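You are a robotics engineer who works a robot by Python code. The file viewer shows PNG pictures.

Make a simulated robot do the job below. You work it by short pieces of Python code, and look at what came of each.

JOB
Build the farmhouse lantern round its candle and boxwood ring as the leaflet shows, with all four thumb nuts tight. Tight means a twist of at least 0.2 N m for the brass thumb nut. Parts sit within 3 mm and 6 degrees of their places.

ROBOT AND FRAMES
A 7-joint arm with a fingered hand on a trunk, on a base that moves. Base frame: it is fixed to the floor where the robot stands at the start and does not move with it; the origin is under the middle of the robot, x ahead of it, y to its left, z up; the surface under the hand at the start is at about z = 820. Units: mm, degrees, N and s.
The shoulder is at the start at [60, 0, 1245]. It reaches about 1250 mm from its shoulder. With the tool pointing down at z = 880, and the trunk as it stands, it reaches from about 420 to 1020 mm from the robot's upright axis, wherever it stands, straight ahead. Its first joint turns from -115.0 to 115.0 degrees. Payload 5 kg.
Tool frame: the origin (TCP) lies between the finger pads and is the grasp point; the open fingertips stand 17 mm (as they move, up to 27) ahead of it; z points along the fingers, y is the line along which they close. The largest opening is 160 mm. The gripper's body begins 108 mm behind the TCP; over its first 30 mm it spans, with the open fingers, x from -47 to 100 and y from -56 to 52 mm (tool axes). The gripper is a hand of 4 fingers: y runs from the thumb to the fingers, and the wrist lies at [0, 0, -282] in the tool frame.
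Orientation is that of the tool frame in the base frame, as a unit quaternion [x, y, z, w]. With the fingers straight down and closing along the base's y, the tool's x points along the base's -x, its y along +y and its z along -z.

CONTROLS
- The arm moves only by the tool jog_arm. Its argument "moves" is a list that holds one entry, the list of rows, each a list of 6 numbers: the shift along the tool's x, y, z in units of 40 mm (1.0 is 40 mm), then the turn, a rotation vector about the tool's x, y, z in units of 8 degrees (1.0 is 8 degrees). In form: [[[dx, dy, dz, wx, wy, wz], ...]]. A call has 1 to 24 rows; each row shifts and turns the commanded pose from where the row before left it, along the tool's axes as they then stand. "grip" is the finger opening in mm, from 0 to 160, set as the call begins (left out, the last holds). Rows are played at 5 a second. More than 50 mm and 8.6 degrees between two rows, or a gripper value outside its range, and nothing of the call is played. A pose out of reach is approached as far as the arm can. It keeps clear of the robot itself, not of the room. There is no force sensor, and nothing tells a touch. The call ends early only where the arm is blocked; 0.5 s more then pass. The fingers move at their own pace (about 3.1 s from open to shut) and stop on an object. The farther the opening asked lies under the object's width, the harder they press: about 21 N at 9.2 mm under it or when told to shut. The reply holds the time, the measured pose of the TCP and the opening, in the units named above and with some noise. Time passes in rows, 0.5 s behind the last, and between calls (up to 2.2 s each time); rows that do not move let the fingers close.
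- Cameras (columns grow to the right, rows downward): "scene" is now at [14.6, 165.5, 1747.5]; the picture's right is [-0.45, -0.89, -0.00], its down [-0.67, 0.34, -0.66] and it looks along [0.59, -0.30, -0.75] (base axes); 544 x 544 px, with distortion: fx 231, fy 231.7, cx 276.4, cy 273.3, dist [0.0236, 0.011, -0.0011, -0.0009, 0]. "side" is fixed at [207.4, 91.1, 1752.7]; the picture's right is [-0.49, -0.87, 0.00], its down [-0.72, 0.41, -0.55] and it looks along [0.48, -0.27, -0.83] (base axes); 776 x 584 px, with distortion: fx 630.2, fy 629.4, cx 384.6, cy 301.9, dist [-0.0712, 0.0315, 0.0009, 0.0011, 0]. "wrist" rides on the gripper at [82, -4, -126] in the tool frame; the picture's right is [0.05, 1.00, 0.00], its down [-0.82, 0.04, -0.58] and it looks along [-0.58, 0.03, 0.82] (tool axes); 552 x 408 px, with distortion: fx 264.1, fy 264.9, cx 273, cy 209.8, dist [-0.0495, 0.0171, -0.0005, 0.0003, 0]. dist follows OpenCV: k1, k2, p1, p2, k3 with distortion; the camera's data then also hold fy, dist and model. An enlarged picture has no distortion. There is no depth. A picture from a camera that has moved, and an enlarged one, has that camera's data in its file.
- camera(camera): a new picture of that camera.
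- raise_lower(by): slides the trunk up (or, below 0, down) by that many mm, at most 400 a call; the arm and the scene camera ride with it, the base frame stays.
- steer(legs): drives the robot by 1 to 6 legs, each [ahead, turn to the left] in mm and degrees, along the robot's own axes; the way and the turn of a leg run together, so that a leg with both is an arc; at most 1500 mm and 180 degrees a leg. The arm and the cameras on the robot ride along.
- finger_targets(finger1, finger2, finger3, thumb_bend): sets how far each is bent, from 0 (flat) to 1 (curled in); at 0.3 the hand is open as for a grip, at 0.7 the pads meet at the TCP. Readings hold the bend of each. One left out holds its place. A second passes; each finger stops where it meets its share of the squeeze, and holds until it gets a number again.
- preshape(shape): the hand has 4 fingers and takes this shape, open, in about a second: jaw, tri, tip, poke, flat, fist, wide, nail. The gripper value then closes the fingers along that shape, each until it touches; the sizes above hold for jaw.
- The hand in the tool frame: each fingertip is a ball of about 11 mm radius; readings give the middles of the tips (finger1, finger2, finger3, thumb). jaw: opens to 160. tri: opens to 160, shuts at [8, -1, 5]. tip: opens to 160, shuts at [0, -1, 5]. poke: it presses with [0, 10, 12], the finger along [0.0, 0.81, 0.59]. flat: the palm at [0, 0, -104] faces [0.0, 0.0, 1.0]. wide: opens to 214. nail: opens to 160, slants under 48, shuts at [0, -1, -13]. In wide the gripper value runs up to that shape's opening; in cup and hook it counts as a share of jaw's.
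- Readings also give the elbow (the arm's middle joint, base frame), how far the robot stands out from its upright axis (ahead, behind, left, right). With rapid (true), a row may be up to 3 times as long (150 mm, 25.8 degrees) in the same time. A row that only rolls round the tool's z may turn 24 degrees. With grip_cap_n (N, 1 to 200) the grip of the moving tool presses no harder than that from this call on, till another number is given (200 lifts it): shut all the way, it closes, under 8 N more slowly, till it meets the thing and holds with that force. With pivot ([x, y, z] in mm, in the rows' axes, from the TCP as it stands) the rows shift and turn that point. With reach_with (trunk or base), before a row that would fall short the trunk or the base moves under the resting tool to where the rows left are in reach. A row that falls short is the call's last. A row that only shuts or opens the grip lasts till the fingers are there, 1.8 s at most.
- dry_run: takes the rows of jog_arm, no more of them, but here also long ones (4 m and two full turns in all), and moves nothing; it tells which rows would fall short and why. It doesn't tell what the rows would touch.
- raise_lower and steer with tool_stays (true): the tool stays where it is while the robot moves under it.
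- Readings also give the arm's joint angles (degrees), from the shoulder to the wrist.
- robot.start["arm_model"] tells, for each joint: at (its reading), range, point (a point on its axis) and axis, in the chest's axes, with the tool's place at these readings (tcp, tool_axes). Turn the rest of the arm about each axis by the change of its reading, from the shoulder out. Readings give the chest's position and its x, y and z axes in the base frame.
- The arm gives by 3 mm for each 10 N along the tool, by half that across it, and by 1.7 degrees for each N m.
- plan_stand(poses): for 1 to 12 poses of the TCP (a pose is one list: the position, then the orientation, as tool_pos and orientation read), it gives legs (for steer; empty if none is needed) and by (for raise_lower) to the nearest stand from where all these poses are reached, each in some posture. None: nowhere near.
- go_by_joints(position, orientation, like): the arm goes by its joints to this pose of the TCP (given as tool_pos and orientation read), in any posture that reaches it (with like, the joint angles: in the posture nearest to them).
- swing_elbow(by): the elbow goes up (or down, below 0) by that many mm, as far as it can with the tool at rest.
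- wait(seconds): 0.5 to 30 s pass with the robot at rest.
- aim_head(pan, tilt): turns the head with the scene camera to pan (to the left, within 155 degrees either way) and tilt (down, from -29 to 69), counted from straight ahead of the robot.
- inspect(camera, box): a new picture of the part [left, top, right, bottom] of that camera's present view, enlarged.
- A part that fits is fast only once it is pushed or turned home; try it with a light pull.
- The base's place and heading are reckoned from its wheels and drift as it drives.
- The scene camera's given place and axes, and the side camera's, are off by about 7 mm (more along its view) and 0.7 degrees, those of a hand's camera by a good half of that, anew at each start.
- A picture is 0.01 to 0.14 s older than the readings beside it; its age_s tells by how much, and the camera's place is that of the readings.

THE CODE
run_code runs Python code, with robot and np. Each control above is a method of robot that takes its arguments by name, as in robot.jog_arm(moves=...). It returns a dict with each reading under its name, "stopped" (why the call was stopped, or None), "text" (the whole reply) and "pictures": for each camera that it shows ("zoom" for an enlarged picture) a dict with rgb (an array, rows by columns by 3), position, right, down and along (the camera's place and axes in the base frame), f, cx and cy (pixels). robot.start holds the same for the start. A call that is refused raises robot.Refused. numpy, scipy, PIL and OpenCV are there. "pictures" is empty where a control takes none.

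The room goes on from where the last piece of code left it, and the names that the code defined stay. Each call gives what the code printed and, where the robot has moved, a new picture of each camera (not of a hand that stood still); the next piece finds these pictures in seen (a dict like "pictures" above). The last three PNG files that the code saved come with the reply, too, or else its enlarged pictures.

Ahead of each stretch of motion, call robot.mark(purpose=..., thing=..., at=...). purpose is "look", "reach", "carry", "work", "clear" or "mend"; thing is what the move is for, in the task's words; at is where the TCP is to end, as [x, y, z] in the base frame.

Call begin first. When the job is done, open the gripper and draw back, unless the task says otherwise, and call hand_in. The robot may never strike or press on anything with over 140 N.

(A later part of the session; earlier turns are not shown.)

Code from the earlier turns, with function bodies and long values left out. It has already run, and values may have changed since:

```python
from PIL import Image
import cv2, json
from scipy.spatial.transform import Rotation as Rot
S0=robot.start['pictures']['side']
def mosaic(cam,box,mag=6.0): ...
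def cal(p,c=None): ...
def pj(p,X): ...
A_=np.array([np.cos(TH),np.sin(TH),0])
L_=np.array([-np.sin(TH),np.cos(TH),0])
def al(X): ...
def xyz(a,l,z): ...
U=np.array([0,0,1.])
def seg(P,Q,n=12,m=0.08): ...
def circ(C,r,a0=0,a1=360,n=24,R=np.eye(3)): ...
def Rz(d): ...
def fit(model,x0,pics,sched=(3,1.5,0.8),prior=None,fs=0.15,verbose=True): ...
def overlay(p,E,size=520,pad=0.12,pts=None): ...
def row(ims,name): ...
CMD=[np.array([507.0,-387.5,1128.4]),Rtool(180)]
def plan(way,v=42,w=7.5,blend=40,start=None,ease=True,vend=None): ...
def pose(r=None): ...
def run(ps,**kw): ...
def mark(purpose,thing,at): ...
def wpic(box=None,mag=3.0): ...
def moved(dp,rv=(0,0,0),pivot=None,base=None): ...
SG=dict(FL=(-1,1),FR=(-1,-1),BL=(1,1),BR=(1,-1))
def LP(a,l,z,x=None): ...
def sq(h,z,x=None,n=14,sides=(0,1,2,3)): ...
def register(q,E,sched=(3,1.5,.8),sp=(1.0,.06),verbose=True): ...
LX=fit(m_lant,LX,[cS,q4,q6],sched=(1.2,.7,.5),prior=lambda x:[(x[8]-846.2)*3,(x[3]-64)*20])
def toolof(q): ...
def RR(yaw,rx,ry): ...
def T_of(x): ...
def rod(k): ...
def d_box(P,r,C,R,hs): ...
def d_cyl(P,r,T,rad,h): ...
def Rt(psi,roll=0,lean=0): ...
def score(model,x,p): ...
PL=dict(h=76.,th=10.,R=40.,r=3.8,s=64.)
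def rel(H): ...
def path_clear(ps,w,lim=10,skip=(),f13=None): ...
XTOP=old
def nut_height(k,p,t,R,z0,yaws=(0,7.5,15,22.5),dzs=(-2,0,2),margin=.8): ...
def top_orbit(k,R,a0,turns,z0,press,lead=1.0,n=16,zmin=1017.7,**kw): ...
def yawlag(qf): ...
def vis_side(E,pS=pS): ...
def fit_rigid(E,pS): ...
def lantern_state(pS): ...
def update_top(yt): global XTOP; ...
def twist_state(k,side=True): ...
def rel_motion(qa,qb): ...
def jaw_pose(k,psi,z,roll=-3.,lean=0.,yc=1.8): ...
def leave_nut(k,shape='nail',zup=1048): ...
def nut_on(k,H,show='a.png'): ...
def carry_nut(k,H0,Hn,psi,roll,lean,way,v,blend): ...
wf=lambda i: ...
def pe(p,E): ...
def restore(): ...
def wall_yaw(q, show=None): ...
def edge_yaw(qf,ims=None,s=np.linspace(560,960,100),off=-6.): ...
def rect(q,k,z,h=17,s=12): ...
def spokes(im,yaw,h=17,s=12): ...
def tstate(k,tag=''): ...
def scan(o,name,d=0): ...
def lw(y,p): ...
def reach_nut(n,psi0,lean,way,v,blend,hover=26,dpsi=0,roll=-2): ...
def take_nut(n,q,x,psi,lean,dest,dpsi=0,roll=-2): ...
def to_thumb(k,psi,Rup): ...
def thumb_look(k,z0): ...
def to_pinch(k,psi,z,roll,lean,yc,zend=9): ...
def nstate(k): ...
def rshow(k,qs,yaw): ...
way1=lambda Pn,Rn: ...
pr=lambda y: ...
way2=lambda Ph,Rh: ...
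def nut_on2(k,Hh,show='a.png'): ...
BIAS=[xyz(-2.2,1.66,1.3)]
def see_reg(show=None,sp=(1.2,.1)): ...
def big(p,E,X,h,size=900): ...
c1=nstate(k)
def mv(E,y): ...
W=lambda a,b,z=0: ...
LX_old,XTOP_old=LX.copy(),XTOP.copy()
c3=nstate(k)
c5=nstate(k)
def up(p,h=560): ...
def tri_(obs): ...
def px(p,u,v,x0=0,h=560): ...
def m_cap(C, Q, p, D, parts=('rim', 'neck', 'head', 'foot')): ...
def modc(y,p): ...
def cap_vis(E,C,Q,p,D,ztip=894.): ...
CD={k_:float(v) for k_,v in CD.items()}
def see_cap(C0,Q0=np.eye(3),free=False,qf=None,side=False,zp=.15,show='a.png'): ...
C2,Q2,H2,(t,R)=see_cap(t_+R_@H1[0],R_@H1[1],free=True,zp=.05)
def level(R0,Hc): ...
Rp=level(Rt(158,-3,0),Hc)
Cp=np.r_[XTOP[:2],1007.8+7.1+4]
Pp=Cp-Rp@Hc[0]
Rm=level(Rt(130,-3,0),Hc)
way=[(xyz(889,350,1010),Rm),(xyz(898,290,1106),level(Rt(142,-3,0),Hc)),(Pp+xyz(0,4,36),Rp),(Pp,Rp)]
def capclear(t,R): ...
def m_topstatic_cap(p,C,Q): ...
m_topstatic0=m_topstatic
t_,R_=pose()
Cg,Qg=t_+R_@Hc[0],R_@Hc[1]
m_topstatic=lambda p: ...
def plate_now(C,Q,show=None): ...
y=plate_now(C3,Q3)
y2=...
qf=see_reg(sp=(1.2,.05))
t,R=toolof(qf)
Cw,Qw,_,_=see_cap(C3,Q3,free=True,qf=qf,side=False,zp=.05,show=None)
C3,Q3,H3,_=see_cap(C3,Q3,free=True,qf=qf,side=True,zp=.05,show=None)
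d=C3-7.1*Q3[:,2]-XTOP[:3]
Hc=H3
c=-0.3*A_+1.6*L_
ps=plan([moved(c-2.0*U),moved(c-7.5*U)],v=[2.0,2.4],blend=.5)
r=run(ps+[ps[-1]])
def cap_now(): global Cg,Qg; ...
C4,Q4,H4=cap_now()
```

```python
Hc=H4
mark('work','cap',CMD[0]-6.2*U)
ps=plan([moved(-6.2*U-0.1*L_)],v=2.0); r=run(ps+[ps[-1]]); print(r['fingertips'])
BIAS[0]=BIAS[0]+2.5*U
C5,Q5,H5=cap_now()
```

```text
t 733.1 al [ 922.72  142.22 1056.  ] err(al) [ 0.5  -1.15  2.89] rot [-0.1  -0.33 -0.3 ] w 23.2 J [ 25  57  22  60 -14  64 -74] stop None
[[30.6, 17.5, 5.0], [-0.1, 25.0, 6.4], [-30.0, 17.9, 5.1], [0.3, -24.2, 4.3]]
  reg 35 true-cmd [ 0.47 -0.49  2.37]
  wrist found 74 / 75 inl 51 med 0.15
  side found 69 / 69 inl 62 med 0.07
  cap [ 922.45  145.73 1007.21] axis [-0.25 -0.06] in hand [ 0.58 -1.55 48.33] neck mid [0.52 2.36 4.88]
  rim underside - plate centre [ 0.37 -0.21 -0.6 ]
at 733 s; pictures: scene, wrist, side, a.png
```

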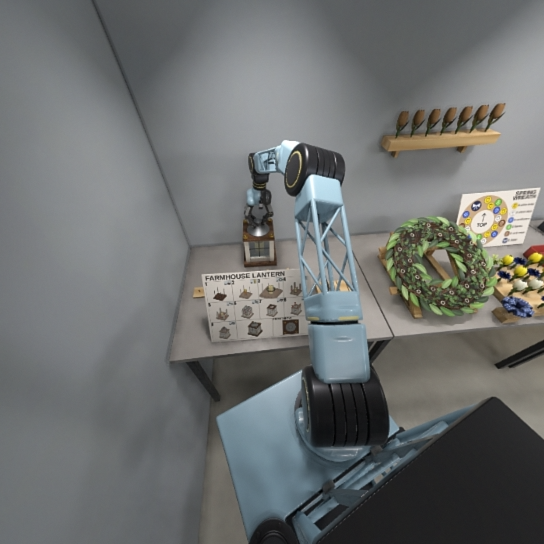

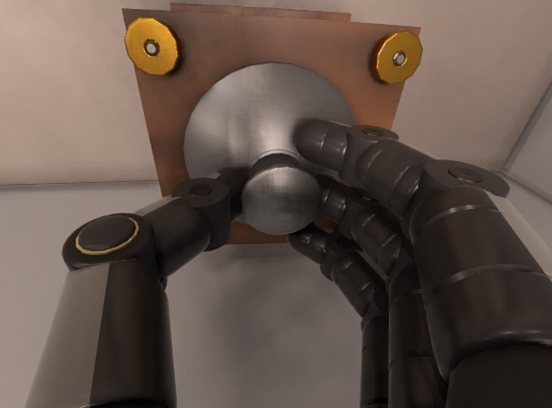

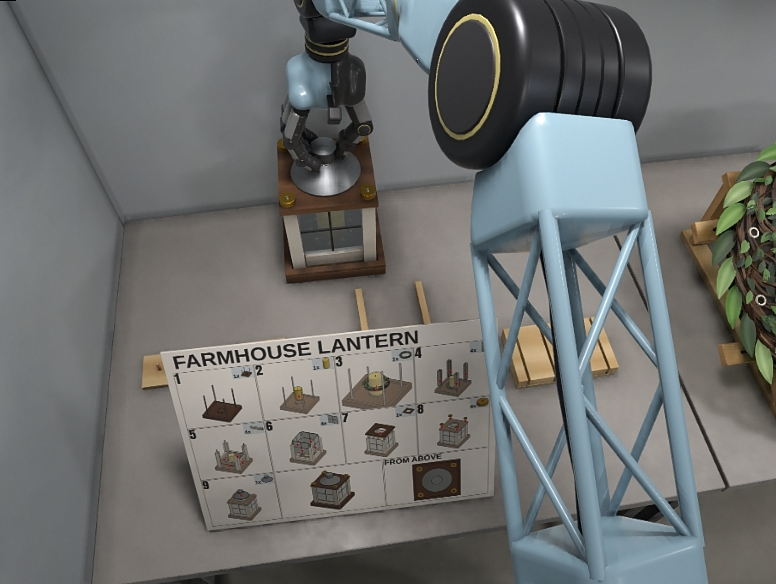

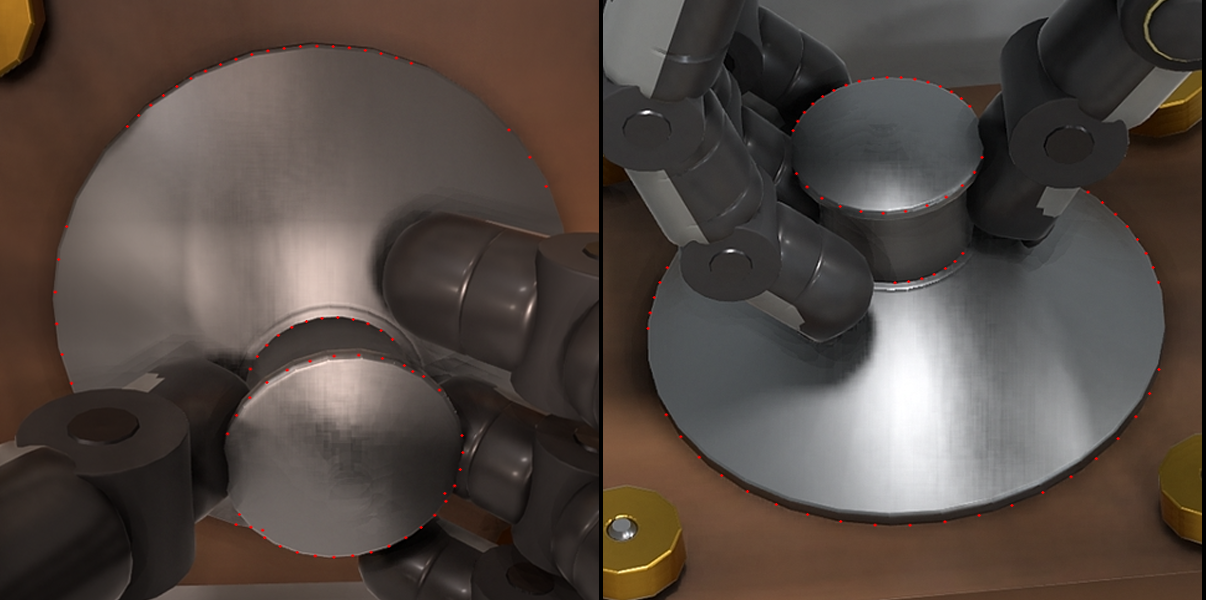

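```python
end=xyz(800,40,1230); mark('clear','cap',end)
r=run([moved(2.3*U)]*3,grip=70,grip_cap_n=200); print(r['fingertips'])
assert r['gripper_width']>58
ps=plan([(CMD[0]+70*U,CMD[1]),(end,Rt(158,0,0))],v=[22,36],w=6,blend=35); print(len(ps),path_clear(ps,lambda i:min(160,70+10*i),25))
r=run(ps,grip=160); print(r['fingertips'])
```

```text
t 734.2 al [ 922.45  143.19 1056.5 ] err(al) [ 0.24 -0.18  1.09] rot [-0.1  -0.33 -0.41] w 38.0 J [ 25  57  22  60 -14  64 -74] stop None
[[30.4, 26.8, 6.3], [0.2, 32.9, 7.5], [-29.8, 27.0, 6.1], [-0.3, -32.1, 4.0]]
Traceback (most recent call last):
  File "code291", line 3, in <module>
    assert r['gripper_width']>58
           ^^^^^^^^^^^^^^^^^^^^^
AssertionError
at 734 s; pictures: scene, wrist, side
```

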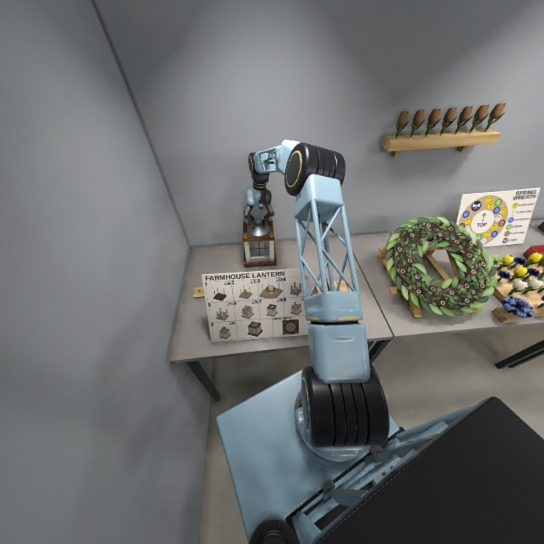

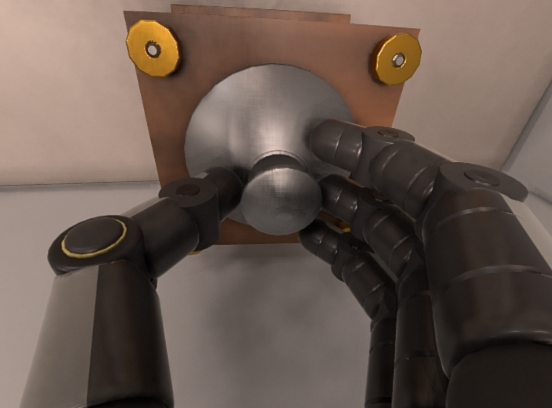

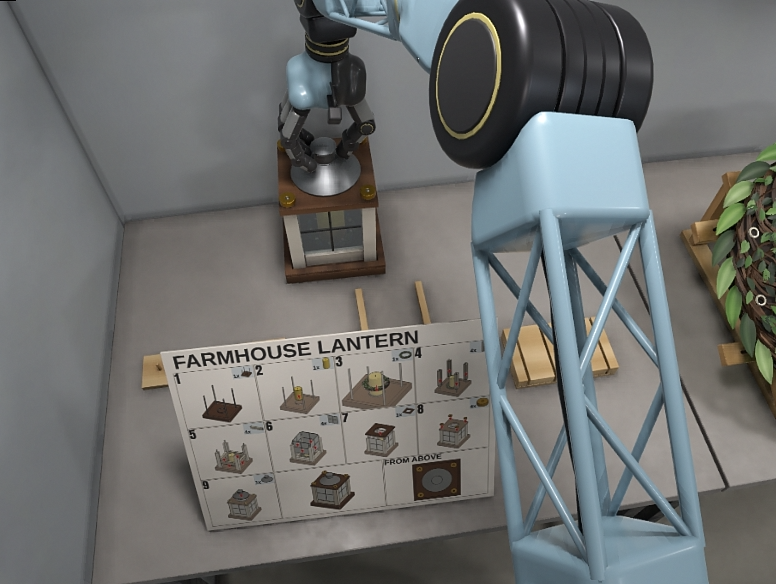

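```python
end=xyz(800,40,1230)
p0=moved(0.8*U); p1=moved(2.5*U)
ps=[p0,p1]+plan([(CMD[0]+70*U,CMD[1]),(end,Rt(158,0,0))],v=[22,36],w=6,blend=35,start=p1); print(len(ps),path_clear(ps,lambda i:min(160,50+10*i),25))
r=run(ps,grip=160); print(r['fingertips'])
pS=cal(mosaic('side',[262,120,392,290],6)); Image.fromarray(pS['rgb']).save('final_side.png')
qw=cal(wpic([170,180,400,408],4)); Image.fromarray(qw['rgb']).save('final_wrist.png')
```

```text
13 {}
 t 739.3 al [ 799.25   39.45 1230.3 ] err(al) [-0.75 -0.55  0.3 ] rot [-0.05 -0.36 -0.15] w 158.8 J [ 35  33  23  81 -14  69 -78] stop None
[[30.4, 89.9, 5.7], [-0.2, 90.9, 5.8], [-30.2, 90.7, 5.9], [-0.2, -92.0, 4.0]]
at 739 s; pictures: scene, wrist, side, final_side.png, final_wrist.png
```

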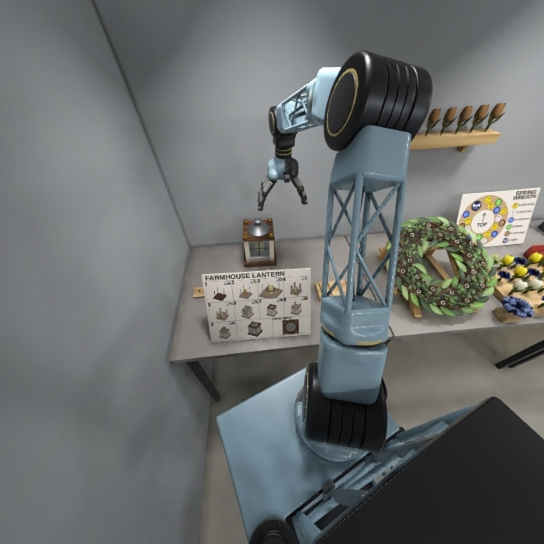

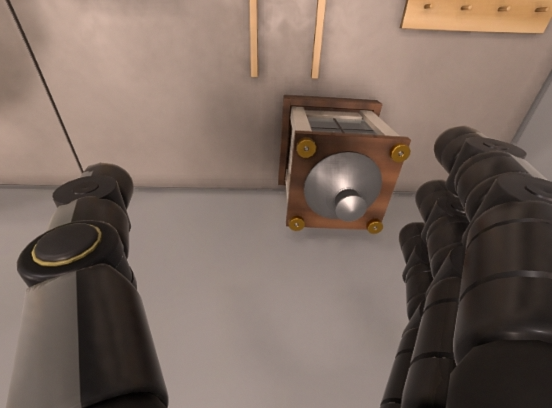

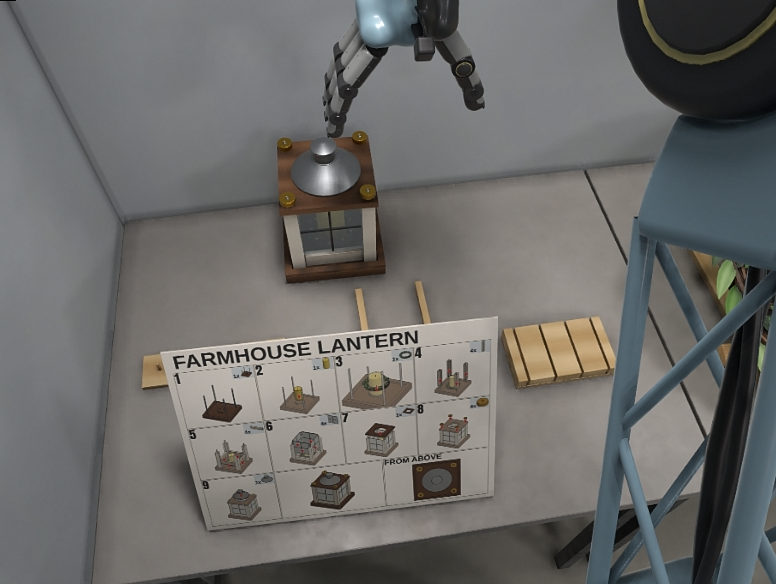

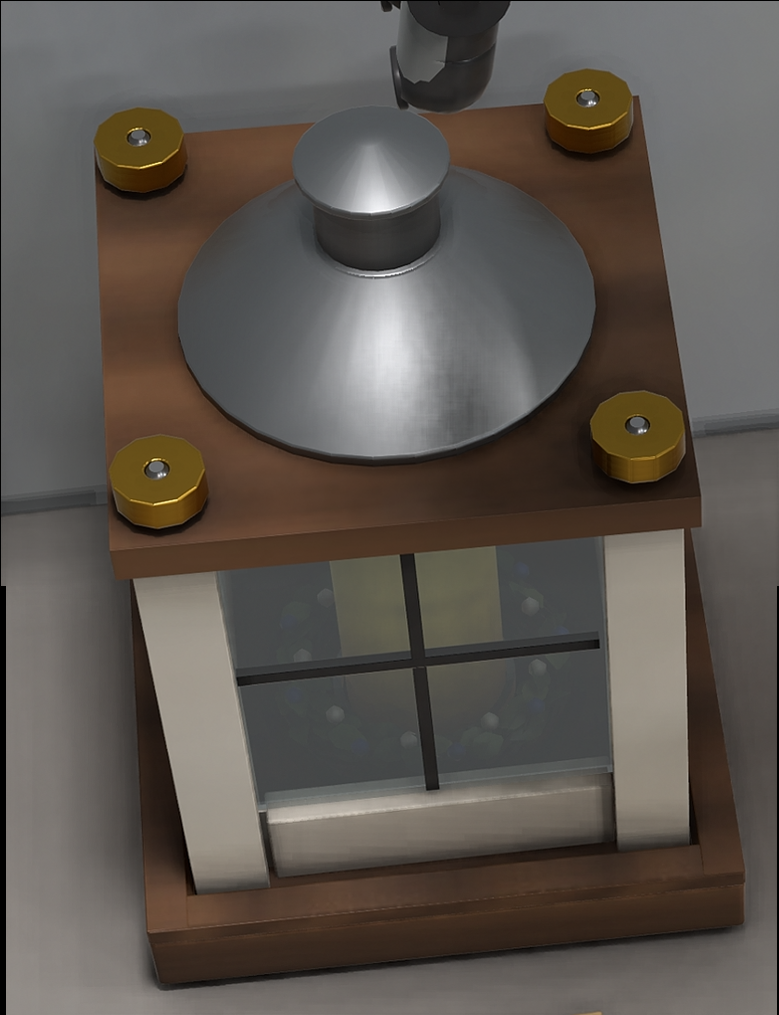

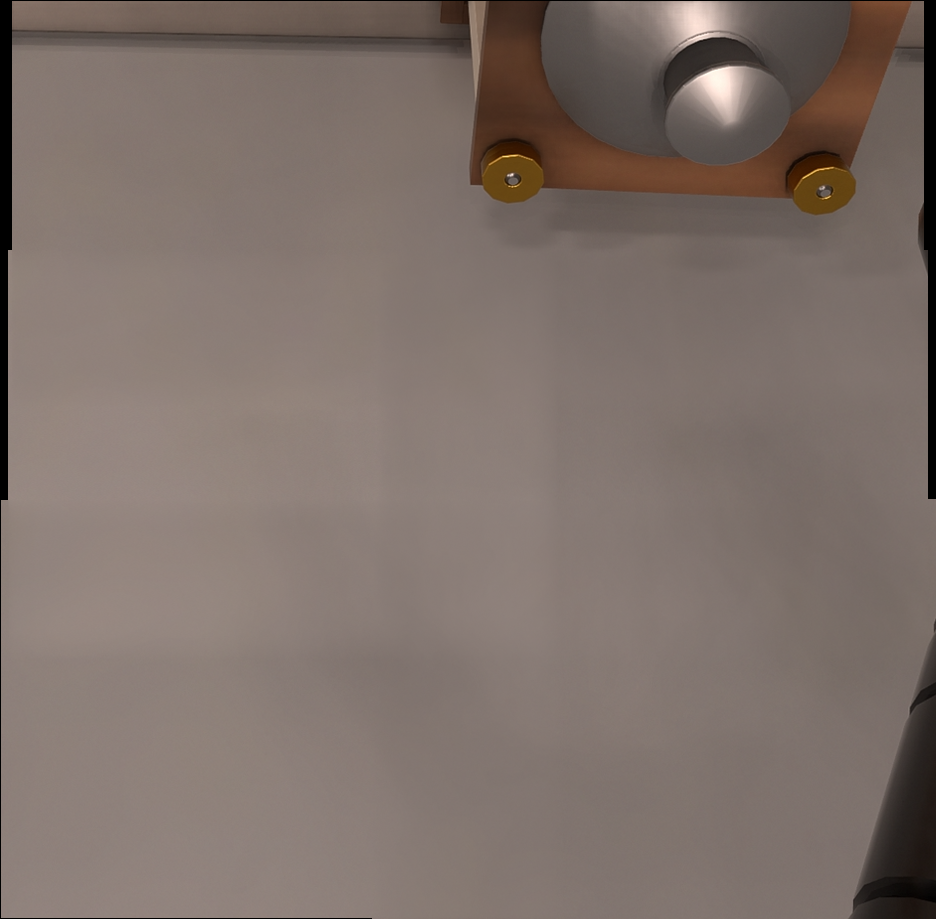

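```python
m_topstatic=m_topstatic0
y=plate_now(None,None)
pS=cal(mosaic('side',[262,120,392,290],6)); qw=cal(wpic([275,90,420,240],5))
Et=m_topstatic0(qw); Et=Et[np.linalg.norm(Et[:,:2]-XTOP[:2],axis=1)>60]; qw=register(qw,Et,sched=(3,1.5,.8),sp=(1.2,.1))
C0=XTOP[:3]-0.6*U; M={p['cam']:cap_vis(m_cap(C0,np.eye(3),p,CD),C0,np.eye(3),p,CD) for p in (pS,qw)}
mod=lambda y,p:m_cap(C0+y[:3],RR(0,y[3],y[4]),p,CD)[M[p['cam']]]
yc_=fit(mod,np.zeros(5),[pS,qw],sched=(2,1,.6)); print('cap - hole',al(C0+yc_[:3]-XTOP[:3]),'tilt',yc_[3:].round(2))
t,R=pose()
for k_ in SG:
    xs,_=nut_height(k_,pS,t+500*U,R,1020.8,dzs=(0,))
def rectL(q,z,Lx,h=60,s=4):
    g=(np.arange(2*h*s)-h*s+.5)/s; X,Y=np.meshgrid(-g,-g); P=np.c_[Y.ravel(),X.ravel(),np.zeros(X.size)]@Rz(Lx[2]).T+np.r_[Lx[:2],z]; u=pj(q,P).astype(np.float32)
    im=np.clip(cv2.remap(q['rgb'],u[:,0].reshape(X.shape),u[:,1].reshape(X.shape),cv2.INTER_CUBIC)*2.2,0,255).astype(np.uint8)
    for r_ in (25,40,50): cv2.circle(im,(h*s,h*s),r_*s,(255,0,0),1,cv2.LINE_AA)
    return im
row([rectL(c1[2],864,LX_old),rectL(c3[2],864,LX),rectL(c5[2],864,LX),rectL(pS,864,LX)],'ring.png')
now=robot.camera(camera='side')['pictures']['side']['rgb']; row([S0['rgb'],now],'cmp.png')
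```

```text
side found 76 / 76 inl 76 med 0.04
  plate shift [0.07 0.01 0.  ] 0.03505024533863697
 reg [-0.72 -0.73 -0.04] [ 0.12 -0.12  0.08] inl 102 / 111
  side found 98 / 100 inl 86 med 0.09
  wrist found 94 / 98 inl 85 med 0.05
cap - hole [-0.1  -0.27 -0.07] tilt [-0.  -0.1]
  side nut FL top 1020.96 off [0.02 0.  ] yaw 3.0 50 / 52 tip pts 16
  side nut FR top 1021.13 off [-0.17 -0.01] yaw 23.3 50 / 52 tip pts 16
  side nut BL top 1020.85 off [-0.03  0.02] yaw 9.3 48 / 52 tip pts 16
  side nut BR top 1020.89 off [-0.03  0.03] yaw 7.9 49 / 52 tip pts 16
at 739 s; pictures: ring.png, cmp.png
```

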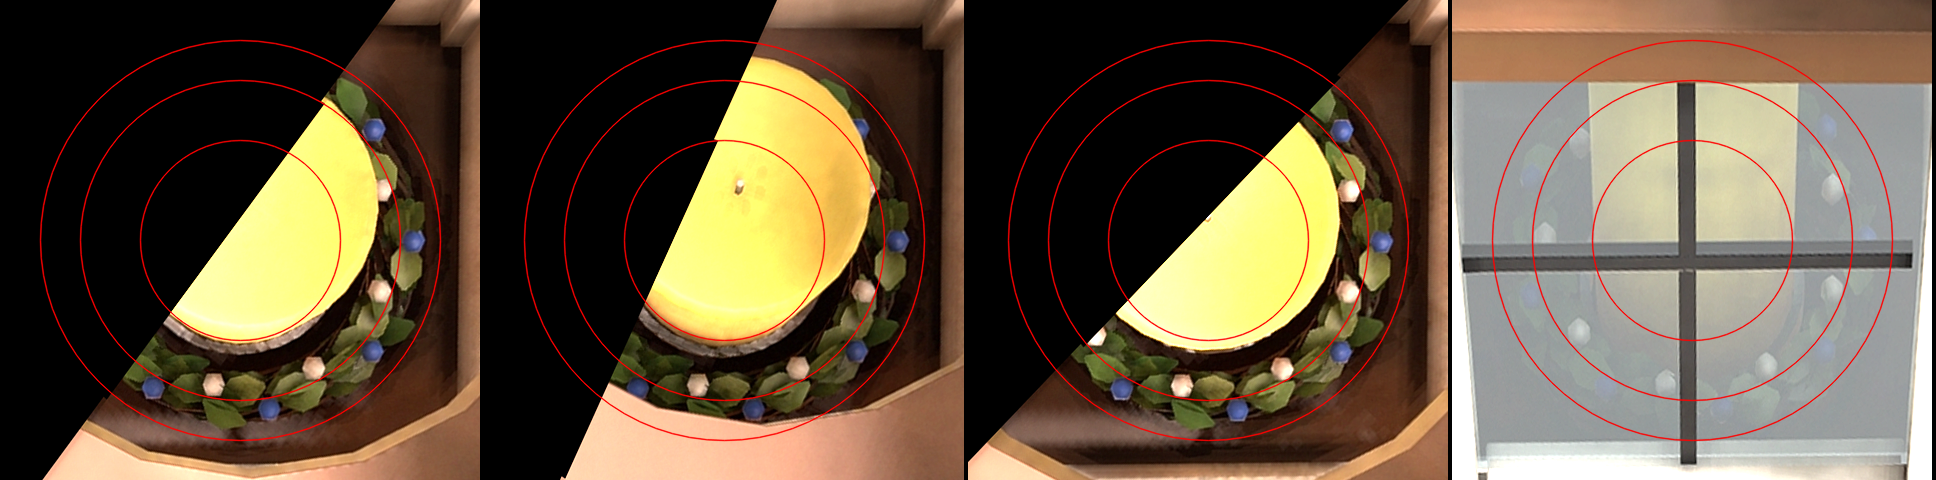

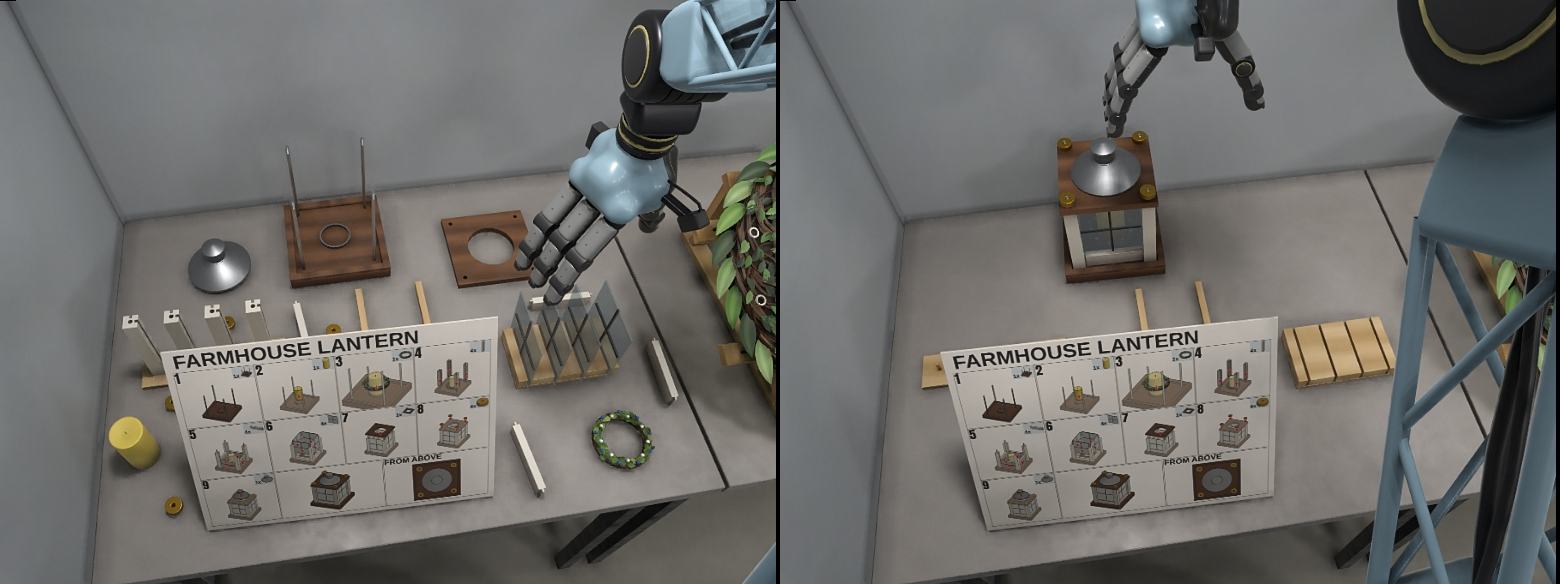

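Request:
hand_in()

```text
Handed in.
```

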